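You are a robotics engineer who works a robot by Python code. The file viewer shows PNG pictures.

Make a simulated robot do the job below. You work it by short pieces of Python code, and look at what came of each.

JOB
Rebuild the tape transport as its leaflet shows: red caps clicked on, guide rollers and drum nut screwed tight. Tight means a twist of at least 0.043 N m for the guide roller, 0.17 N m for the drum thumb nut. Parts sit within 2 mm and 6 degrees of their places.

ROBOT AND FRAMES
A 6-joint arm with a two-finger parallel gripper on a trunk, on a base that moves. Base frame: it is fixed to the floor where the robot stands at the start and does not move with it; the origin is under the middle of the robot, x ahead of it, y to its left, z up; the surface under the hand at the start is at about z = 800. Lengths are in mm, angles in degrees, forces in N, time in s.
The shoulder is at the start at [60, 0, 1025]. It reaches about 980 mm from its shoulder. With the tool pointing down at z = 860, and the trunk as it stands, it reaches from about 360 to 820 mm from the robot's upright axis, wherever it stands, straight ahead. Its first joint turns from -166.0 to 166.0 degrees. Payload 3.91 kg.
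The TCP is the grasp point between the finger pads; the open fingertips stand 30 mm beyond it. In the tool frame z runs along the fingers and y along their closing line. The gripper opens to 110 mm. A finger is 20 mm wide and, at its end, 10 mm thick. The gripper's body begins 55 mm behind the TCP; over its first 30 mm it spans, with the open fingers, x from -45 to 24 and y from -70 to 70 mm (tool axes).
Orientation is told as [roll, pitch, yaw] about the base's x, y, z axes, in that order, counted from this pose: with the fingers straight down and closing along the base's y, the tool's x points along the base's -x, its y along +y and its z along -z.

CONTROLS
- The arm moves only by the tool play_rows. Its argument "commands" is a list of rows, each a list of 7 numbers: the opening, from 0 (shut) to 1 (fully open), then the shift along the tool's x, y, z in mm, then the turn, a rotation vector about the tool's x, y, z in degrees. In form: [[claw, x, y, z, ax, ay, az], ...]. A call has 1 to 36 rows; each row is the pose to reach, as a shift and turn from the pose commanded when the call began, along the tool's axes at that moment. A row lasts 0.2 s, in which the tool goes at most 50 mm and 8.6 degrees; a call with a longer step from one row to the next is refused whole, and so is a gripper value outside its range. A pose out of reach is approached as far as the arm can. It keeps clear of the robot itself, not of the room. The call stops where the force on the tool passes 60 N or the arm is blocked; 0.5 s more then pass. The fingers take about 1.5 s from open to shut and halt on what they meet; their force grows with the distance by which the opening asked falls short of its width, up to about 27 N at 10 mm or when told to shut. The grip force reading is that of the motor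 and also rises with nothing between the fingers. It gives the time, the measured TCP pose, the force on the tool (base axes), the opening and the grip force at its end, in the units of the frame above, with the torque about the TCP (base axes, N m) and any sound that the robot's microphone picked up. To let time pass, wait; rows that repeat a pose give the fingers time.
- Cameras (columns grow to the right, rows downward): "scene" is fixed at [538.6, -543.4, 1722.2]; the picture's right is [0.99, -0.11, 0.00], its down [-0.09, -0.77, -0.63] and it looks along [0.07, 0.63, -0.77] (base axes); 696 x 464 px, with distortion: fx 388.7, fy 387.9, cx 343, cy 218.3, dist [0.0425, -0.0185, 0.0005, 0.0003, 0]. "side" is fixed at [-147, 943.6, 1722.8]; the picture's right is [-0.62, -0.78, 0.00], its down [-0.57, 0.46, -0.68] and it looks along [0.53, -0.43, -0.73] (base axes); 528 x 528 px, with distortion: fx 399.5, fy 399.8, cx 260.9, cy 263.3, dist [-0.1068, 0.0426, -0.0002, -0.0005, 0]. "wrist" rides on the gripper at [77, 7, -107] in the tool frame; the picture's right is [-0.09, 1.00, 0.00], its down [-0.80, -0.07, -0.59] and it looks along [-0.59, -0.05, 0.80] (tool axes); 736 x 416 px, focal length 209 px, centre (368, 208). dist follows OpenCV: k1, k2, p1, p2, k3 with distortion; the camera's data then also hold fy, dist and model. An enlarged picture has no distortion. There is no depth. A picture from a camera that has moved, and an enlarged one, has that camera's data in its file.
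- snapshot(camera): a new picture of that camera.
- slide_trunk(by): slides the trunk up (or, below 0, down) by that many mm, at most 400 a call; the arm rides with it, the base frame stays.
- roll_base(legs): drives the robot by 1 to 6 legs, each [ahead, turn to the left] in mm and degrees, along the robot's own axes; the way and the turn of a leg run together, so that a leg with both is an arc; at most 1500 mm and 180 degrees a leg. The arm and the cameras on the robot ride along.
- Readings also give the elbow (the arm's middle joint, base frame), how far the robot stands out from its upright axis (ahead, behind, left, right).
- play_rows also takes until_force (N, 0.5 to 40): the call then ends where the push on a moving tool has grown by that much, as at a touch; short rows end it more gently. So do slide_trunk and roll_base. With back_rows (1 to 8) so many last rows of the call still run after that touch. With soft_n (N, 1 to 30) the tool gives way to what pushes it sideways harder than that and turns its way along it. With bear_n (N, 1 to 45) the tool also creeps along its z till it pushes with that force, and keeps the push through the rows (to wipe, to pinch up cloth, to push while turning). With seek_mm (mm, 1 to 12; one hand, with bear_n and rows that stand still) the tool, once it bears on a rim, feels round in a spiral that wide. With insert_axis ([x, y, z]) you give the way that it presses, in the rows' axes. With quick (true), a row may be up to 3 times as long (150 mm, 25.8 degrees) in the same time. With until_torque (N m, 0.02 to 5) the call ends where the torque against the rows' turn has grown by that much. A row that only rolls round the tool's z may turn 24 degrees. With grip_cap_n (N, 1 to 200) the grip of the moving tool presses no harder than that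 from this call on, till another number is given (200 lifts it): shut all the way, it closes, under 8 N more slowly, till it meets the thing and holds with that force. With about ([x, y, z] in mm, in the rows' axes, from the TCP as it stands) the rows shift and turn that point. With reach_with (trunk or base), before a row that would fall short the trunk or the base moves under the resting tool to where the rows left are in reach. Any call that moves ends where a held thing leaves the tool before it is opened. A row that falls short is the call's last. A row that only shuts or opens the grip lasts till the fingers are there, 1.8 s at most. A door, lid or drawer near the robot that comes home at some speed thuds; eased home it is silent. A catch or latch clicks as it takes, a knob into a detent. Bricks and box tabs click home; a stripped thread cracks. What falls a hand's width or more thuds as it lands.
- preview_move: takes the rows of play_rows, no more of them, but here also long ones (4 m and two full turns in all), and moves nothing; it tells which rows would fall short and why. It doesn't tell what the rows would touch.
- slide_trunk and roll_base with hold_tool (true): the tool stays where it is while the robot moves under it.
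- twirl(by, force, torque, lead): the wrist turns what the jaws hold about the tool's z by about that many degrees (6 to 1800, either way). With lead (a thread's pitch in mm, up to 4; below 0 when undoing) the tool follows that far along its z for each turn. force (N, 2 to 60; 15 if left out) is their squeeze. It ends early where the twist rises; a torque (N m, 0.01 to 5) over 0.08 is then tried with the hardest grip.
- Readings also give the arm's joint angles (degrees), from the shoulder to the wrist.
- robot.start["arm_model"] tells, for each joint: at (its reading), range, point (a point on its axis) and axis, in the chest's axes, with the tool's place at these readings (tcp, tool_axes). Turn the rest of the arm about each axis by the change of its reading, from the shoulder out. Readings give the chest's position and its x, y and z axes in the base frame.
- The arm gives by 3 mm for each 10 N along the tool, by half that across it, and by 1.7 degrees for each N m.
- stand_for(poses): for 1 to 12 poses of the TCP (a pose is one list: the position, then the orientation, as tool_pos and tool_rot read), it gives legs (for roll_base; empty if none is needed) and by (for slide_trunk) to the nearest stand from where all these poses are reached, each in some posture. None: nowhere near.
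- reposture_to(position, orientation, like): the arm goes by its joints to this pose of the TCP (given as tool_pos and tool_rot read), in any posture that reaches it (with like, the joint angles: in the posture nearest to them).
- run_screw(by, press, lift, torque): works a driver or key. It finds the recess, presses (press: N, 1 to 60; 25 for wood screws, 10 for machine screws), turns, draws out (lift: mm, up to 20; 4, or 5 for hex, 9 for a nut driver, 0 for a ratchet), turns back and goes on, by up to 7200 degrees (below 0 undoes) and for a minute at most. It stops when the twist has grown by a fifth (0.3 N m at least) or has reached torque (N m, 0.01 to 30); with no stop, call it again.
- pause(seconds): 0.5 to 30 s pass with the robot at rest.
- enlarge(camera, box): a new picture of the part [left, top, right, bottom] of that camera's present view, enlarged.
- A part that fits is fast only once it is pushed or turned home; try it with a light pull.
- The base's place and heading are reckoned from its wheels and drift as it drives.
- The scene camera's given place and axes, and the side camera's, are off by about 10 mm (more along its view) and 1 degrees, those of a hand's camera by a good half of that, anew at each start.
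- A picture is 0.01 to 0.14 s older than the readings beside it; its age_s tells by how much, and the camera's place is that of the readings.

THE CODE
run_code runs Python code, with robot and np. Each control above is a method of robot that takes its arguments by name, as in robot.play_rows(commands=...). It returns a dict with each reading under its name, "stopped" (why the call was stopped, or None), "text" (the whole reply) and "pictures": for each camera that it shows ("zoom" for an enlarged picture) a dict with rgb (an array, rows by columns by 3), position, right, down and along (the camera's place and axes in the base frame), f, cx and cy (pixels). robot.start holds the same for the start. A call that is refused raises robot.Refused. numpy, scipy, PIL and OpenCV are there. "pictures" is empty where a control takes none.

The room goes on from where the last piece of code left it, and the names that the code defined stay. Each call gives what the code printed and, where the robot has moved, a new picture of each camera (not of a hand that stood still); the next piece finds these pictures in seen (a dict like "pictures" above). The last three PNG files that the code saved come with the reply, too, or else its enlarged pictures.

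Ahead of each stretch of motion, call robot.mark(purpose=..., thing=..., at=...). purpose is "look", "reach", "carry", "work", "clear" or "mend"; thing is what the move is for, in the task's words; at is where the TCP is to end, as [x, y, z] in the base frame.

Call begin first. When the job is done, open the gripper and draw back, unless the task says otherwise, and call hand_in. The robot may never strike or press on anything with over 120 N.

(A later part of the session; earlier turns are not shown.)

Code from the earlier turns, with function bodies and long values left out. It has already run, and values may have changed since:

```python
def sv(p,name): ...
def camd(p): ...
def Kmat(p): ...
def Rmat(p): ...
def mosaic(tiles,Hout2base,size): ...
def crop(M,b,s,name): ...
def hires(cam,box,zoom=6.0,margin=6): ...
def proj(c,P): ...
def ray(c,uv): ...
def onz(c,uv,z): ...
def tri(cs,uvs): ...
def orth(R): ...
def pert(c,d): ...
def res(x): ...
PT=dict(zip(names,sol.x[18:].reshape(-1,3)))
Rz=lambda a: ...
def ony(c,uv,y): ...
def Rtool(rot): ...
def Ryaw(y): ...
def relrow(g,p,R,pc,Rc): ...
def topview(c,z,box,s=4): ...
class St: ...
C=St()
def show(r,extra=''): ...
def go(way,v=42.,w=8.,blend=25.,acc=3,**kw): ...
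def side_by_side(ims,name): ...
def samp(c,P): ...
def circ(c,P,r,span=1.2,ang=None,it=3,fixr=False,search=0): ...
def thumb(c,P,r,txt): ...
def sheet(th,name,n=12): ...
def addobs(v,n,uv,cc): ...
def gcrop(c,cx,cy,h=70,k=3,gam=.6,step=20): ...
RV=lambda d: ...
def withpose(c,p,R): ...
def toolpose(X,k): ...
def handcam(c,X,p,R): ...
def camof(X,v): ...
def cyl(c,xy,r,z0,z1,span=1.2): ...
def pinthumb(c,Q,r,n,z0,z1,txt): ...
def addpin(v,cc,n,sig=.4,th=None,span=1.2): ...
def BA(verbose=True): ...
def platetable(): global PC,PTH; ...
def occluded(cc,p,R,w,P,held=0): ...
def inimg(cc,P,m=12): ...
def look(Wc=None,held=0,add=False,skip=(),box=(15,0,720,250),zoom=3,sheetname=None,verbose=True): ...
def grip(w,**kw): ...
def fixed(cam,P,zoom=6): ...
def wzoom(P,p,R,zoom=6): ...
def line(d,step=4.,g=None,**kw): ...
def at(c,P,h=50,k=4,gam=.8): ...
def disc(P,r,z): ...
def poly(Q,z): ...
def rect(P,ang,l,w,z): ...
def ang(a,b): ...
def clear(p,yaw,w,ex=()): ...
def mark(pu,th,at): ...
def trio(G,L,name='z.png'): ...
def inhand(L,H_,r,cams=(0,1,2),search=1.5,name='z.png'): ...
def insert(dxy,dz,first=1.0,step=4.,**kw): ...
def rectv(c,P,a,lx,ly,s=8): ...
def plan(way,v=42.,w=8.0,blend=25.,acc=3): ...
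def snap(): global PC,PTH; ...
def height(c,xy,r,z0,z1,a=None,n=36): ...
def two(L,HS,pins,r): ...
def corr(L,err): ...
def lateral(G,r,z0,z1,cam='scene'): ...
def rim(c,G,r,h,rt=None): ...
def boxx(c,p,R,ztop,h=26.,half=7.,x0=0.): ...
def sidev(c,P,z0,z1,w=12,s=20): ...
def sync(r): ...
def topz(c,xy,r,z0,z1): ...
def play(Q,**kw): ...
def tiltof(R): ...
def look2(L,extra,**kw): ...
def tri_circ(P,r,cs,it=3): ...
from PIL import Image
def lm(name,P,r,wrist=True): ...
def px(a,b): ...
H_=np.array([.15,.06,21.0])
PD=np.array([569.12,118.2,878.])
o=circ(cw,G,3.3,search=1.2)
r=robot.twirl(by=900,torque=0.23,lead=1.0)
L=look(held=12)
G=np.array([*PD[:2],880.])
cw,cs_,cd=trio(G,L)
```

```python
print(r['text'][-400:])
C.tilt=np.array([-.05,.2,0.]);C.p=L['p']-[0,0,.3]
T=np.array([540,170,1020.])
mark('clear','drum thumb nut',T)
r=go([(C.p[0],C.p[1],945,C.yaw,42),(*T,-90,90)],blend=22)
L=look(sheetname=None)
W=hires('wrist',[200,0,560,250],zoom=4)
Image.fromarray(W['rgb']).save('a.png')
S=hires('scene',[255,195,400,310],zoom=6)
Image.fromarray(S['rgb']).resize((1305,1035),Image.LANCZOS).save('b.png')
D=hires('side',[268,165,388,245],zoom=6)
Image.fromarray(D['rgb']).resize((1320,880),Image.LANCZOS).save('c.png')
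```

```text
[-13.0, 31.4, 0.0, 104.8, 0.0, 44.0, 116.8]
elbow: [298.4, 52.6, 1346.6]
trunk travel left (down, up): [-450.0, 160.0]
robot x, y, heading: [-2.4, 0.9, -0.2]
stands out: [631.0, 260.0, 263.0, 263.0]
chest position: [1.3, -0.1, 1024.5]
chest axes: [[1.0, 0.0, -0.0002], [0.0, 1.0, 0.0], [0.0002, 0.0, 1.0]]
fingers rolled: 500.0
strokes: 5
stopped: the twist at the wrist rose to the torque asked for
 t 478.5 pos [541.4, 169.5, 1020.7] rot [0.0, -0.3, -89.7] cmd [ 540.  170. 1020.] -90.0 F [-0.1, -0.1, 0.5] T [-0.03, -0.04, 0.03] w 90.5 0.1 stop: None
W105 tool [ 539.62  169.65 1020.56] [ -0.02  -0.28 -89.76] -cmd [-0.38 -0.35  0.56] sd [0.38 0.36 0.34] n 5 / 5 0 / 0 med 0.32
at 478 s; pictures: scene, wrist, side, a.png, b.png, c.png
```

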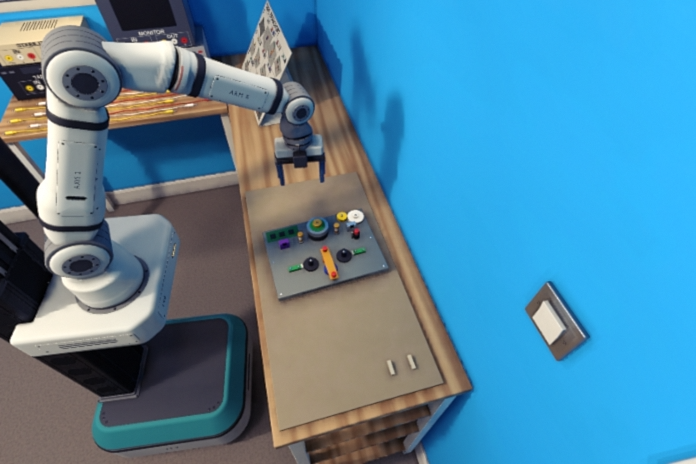

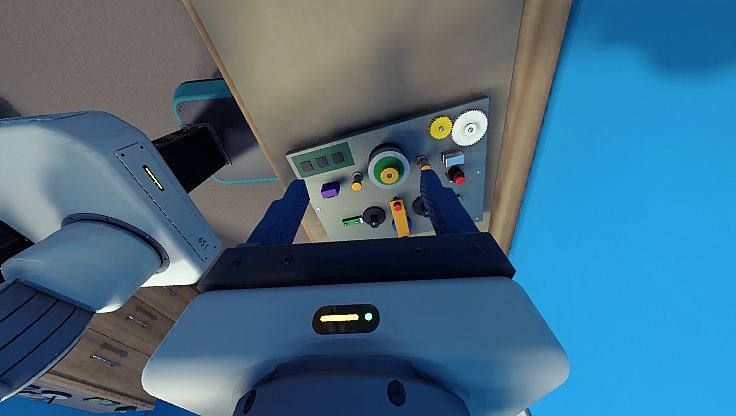

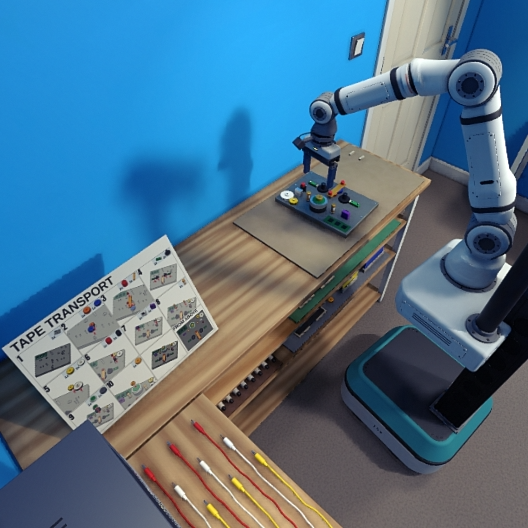

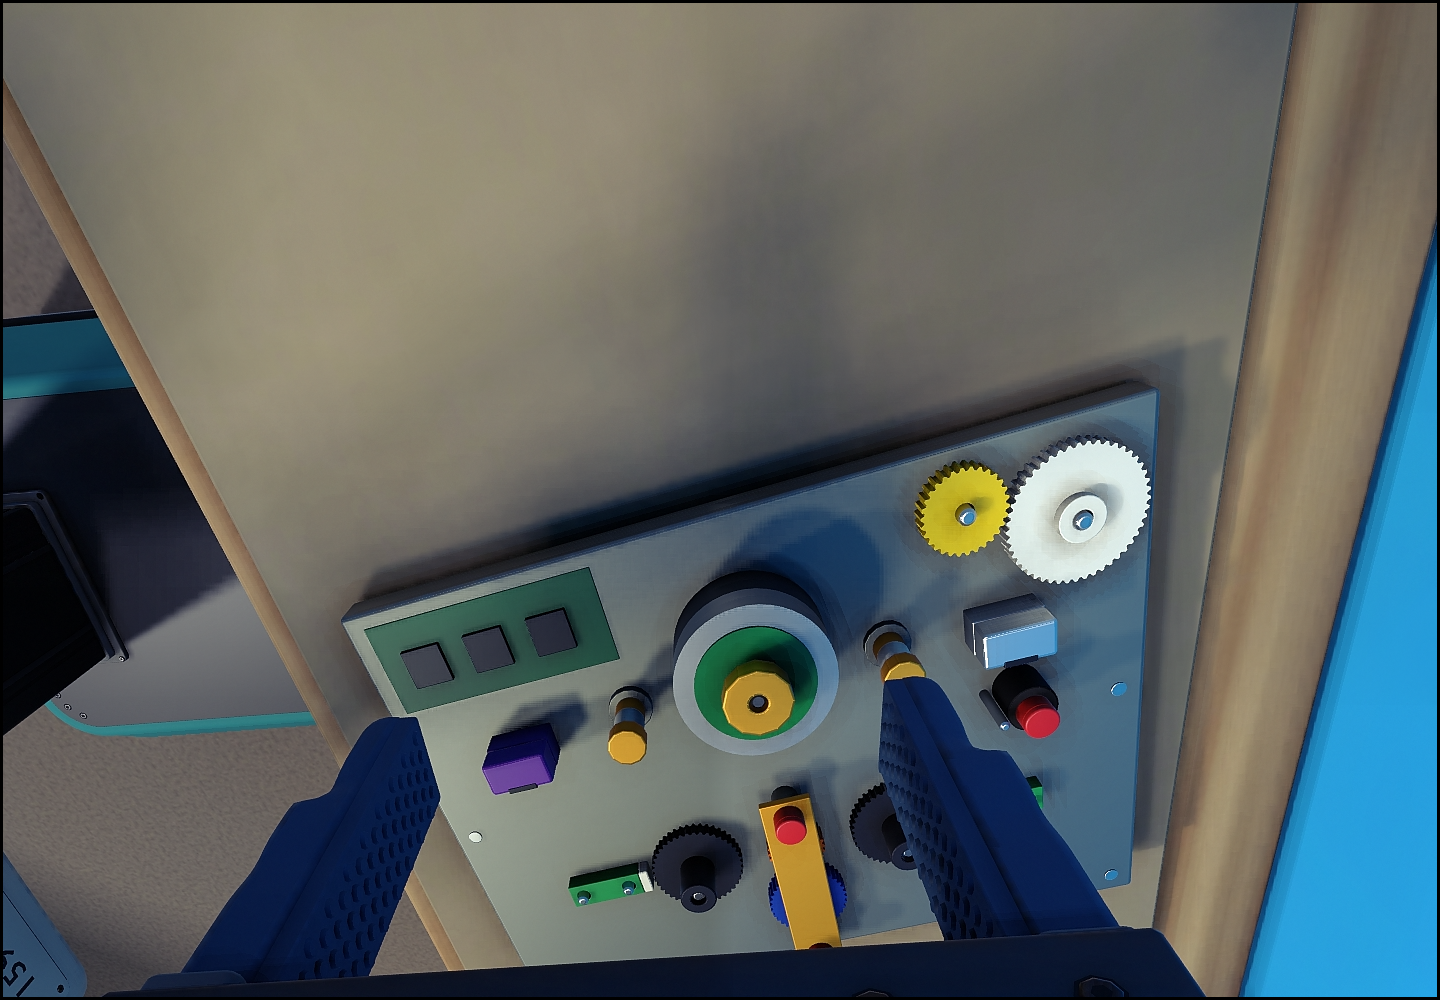

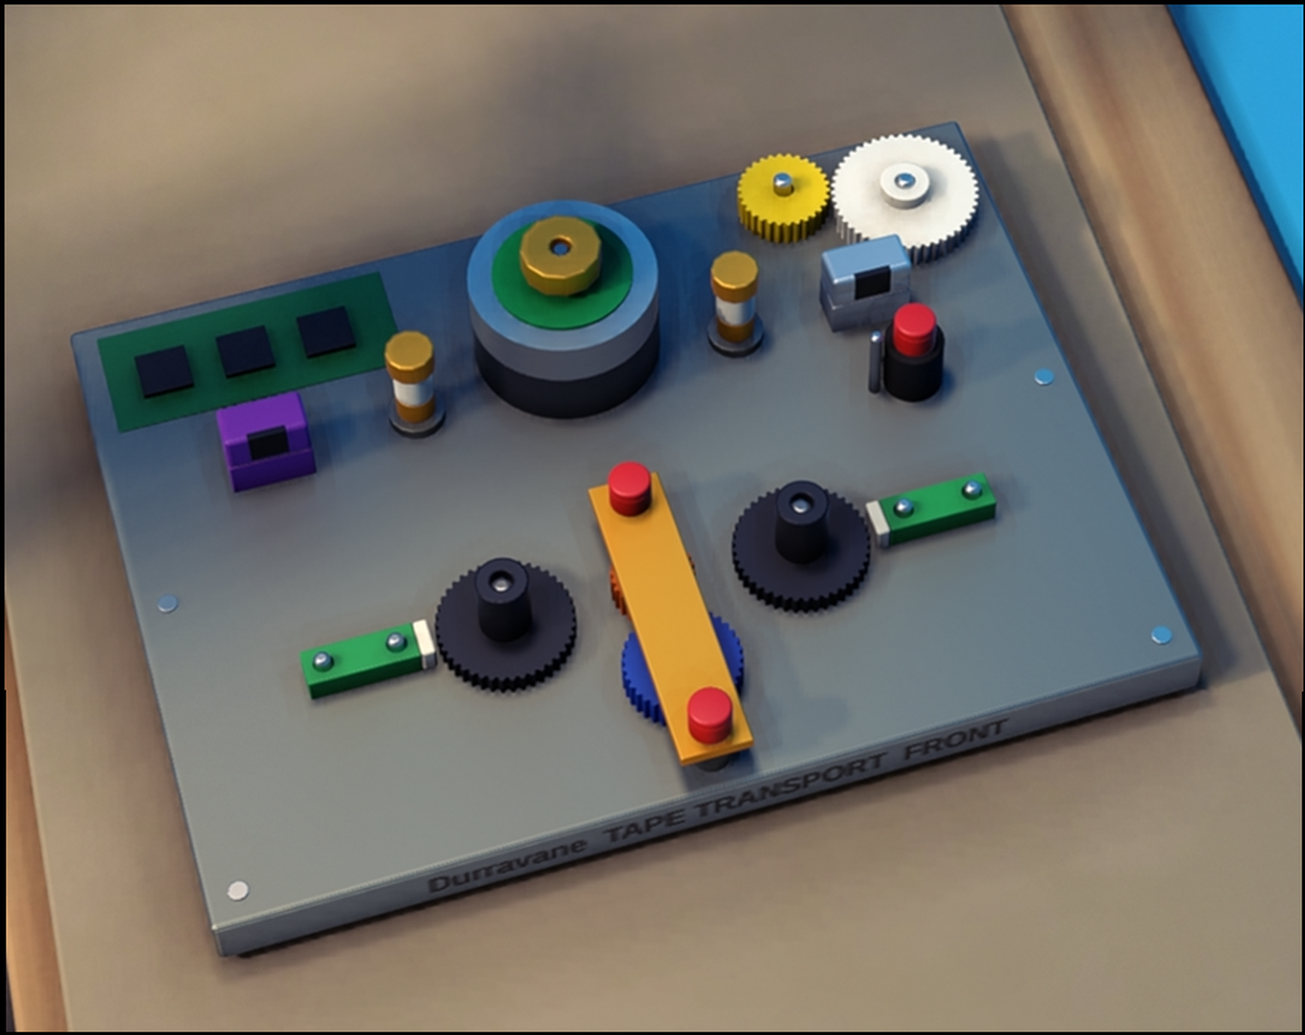

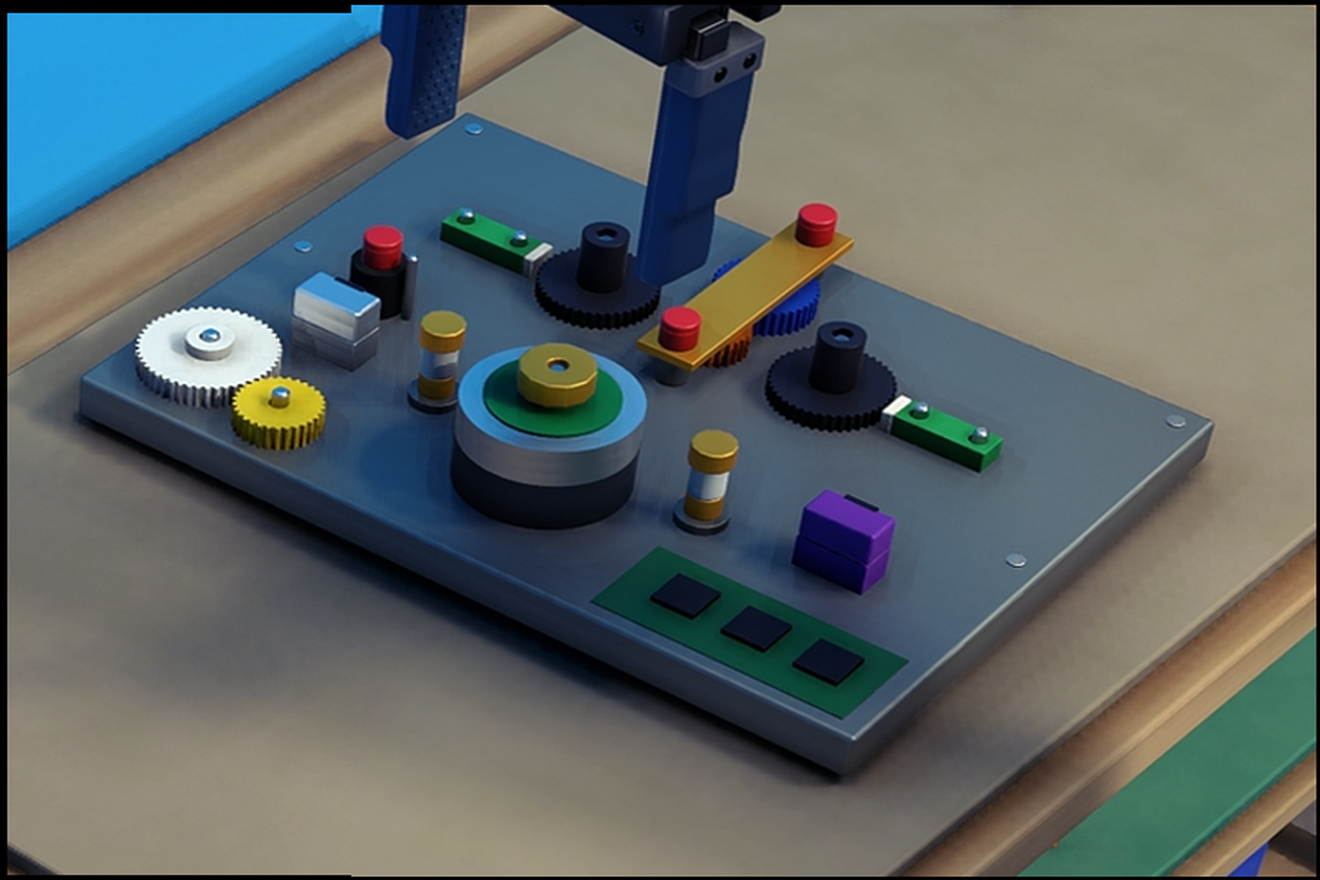

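```python
for n,P,rr in [('nut hole',[*PD[:2],879.8],3.5),('udrum',[*PD[:2],865.8],29.45),('gL',PT['gLt'],7.2),('gR',PT['gRt'],7.2),('cap1',PT['k1'],6.2),('cap2',PT['k2'],6.2),('cap3',[*PT['p_pinch'][:2],861.5],6.2),('reelL',PT['hL'],3.4),('reelR',PT['hR'],3.4),('R1',PT['R1'],3),('R3',PT['R3'],3)]:
    P=np.array(P,float);cs=[fixed('scene',P),fixed('side',P)]
    if not occluded(L['cam'],L['p'],L['R'],90,P): cs.append(wzoom(P,L['p'],L['R']))
    Q,inf=tri_circ(P,rr,cs);print(n,Q.round(2),'off',(Q-P).round(2),[float(i[1]) for i in inf])
Z=hires('side',[0,232,222,430],zoom=6)
Image.fromarray(Z['rgb']).save('a.png')
```

```text
nut hole [569.21 118.15 879.79] off [ 0.09 -0.05 -0.01] [0.88, 0.79, 0.9]
udrum [569.26 118.64 865.7 ] off [ 0.14  0.44 -0.1 ] [0.99, 0.96, 1.0]
gL [520.4   95.38 864.45] off [ 0.02 -0.08  0.  ] [0.9, 0.88, 0.75]
gR [622.45 115.2  864.44] off [-0.05  0.03 -0.01] [0.88, 0.78]
cap1 [583.28  45.47 857.19] off [ 0.18 -0.05 -0.01] [0.85, 0.71, 0.89]
cap2 [598.91 -35.01 857.  ] off [ 0.11  0.07 -0.05] [0.82, 0.72]
cap3 [675.98  92.1  861.42] off [-0.12  0.14 -0.08] [0.85, 0.53, 0.76]
reelL [542.66  13.22 858.44] off [ 0.16  0.02 -0.01] [0.82, 0.67, 0.79]
reelR [633.26  30.39 858.4 ] off [ 0.21 -0.06 -0.1 ] [0.76, 0.53]
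R1 [461.64 -63.66 831.34] off [0.17 0.02 0.11] [1.0, 0.92]
R3 [736.55 -10.41 831.22] off [ 0.01  0.07 -0.04] [0.99, 0.79]
at 478 s; pictures: a.png
```

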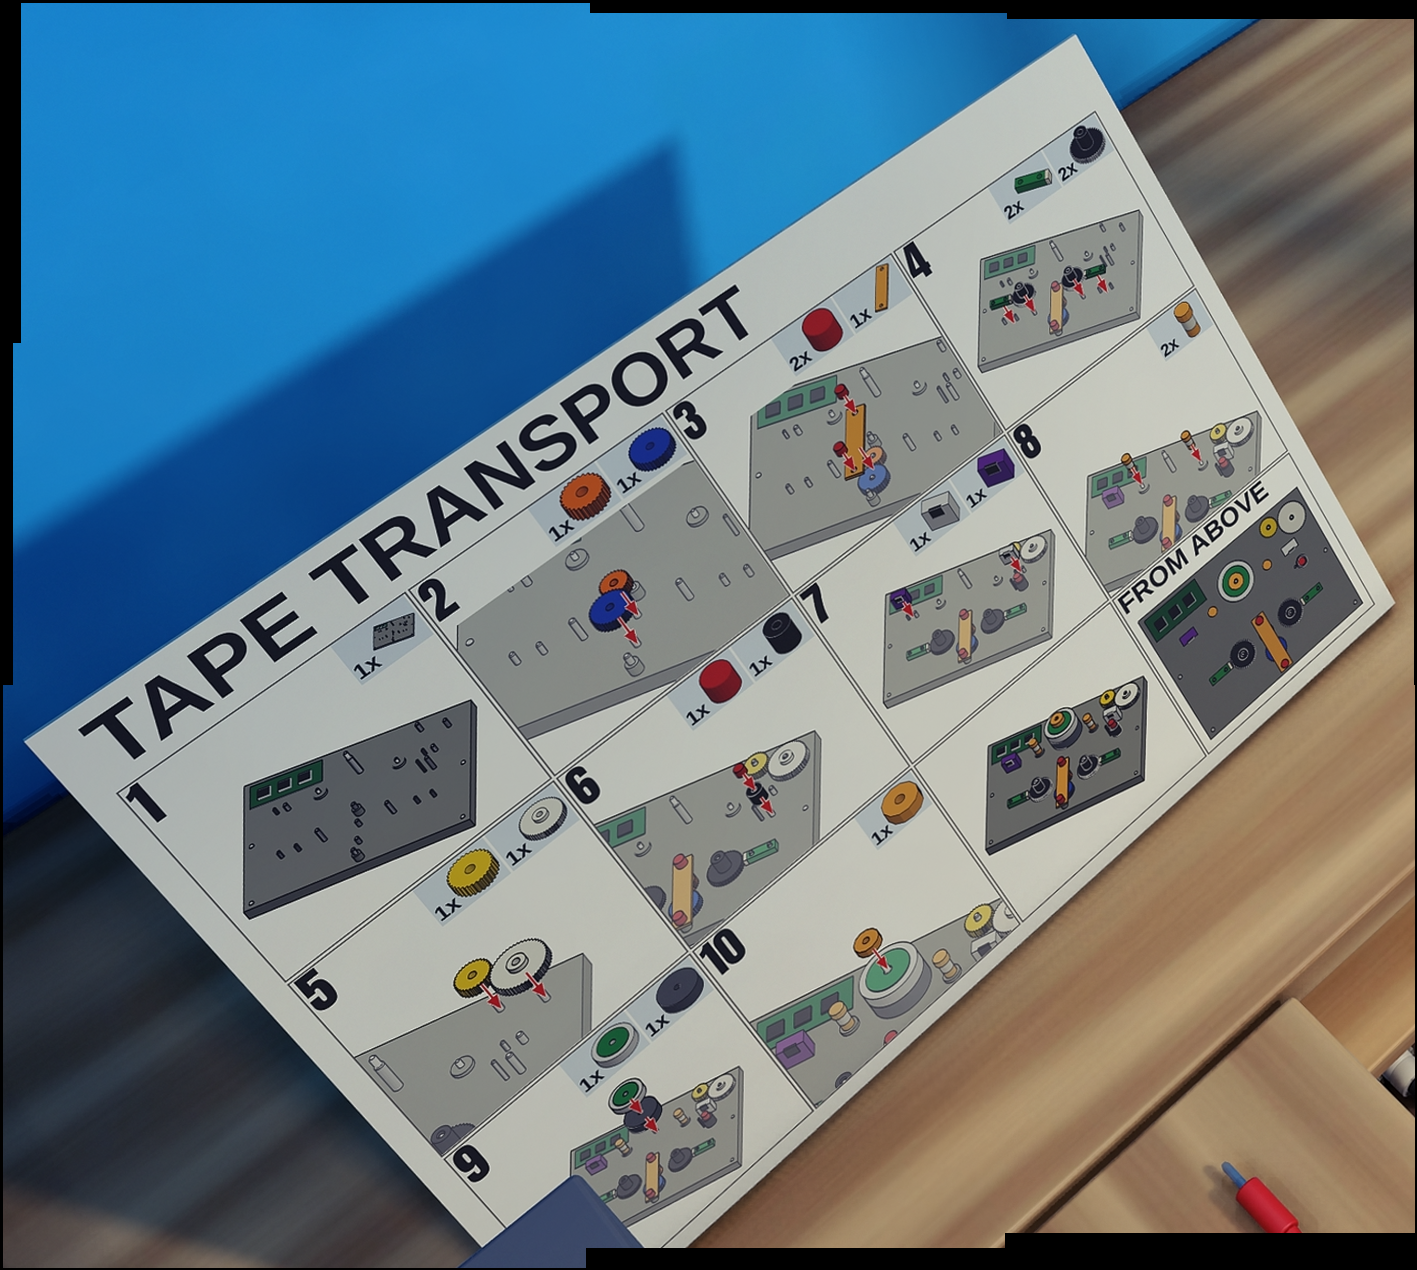

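Request:
hand_in()

```text
Handed in.
```

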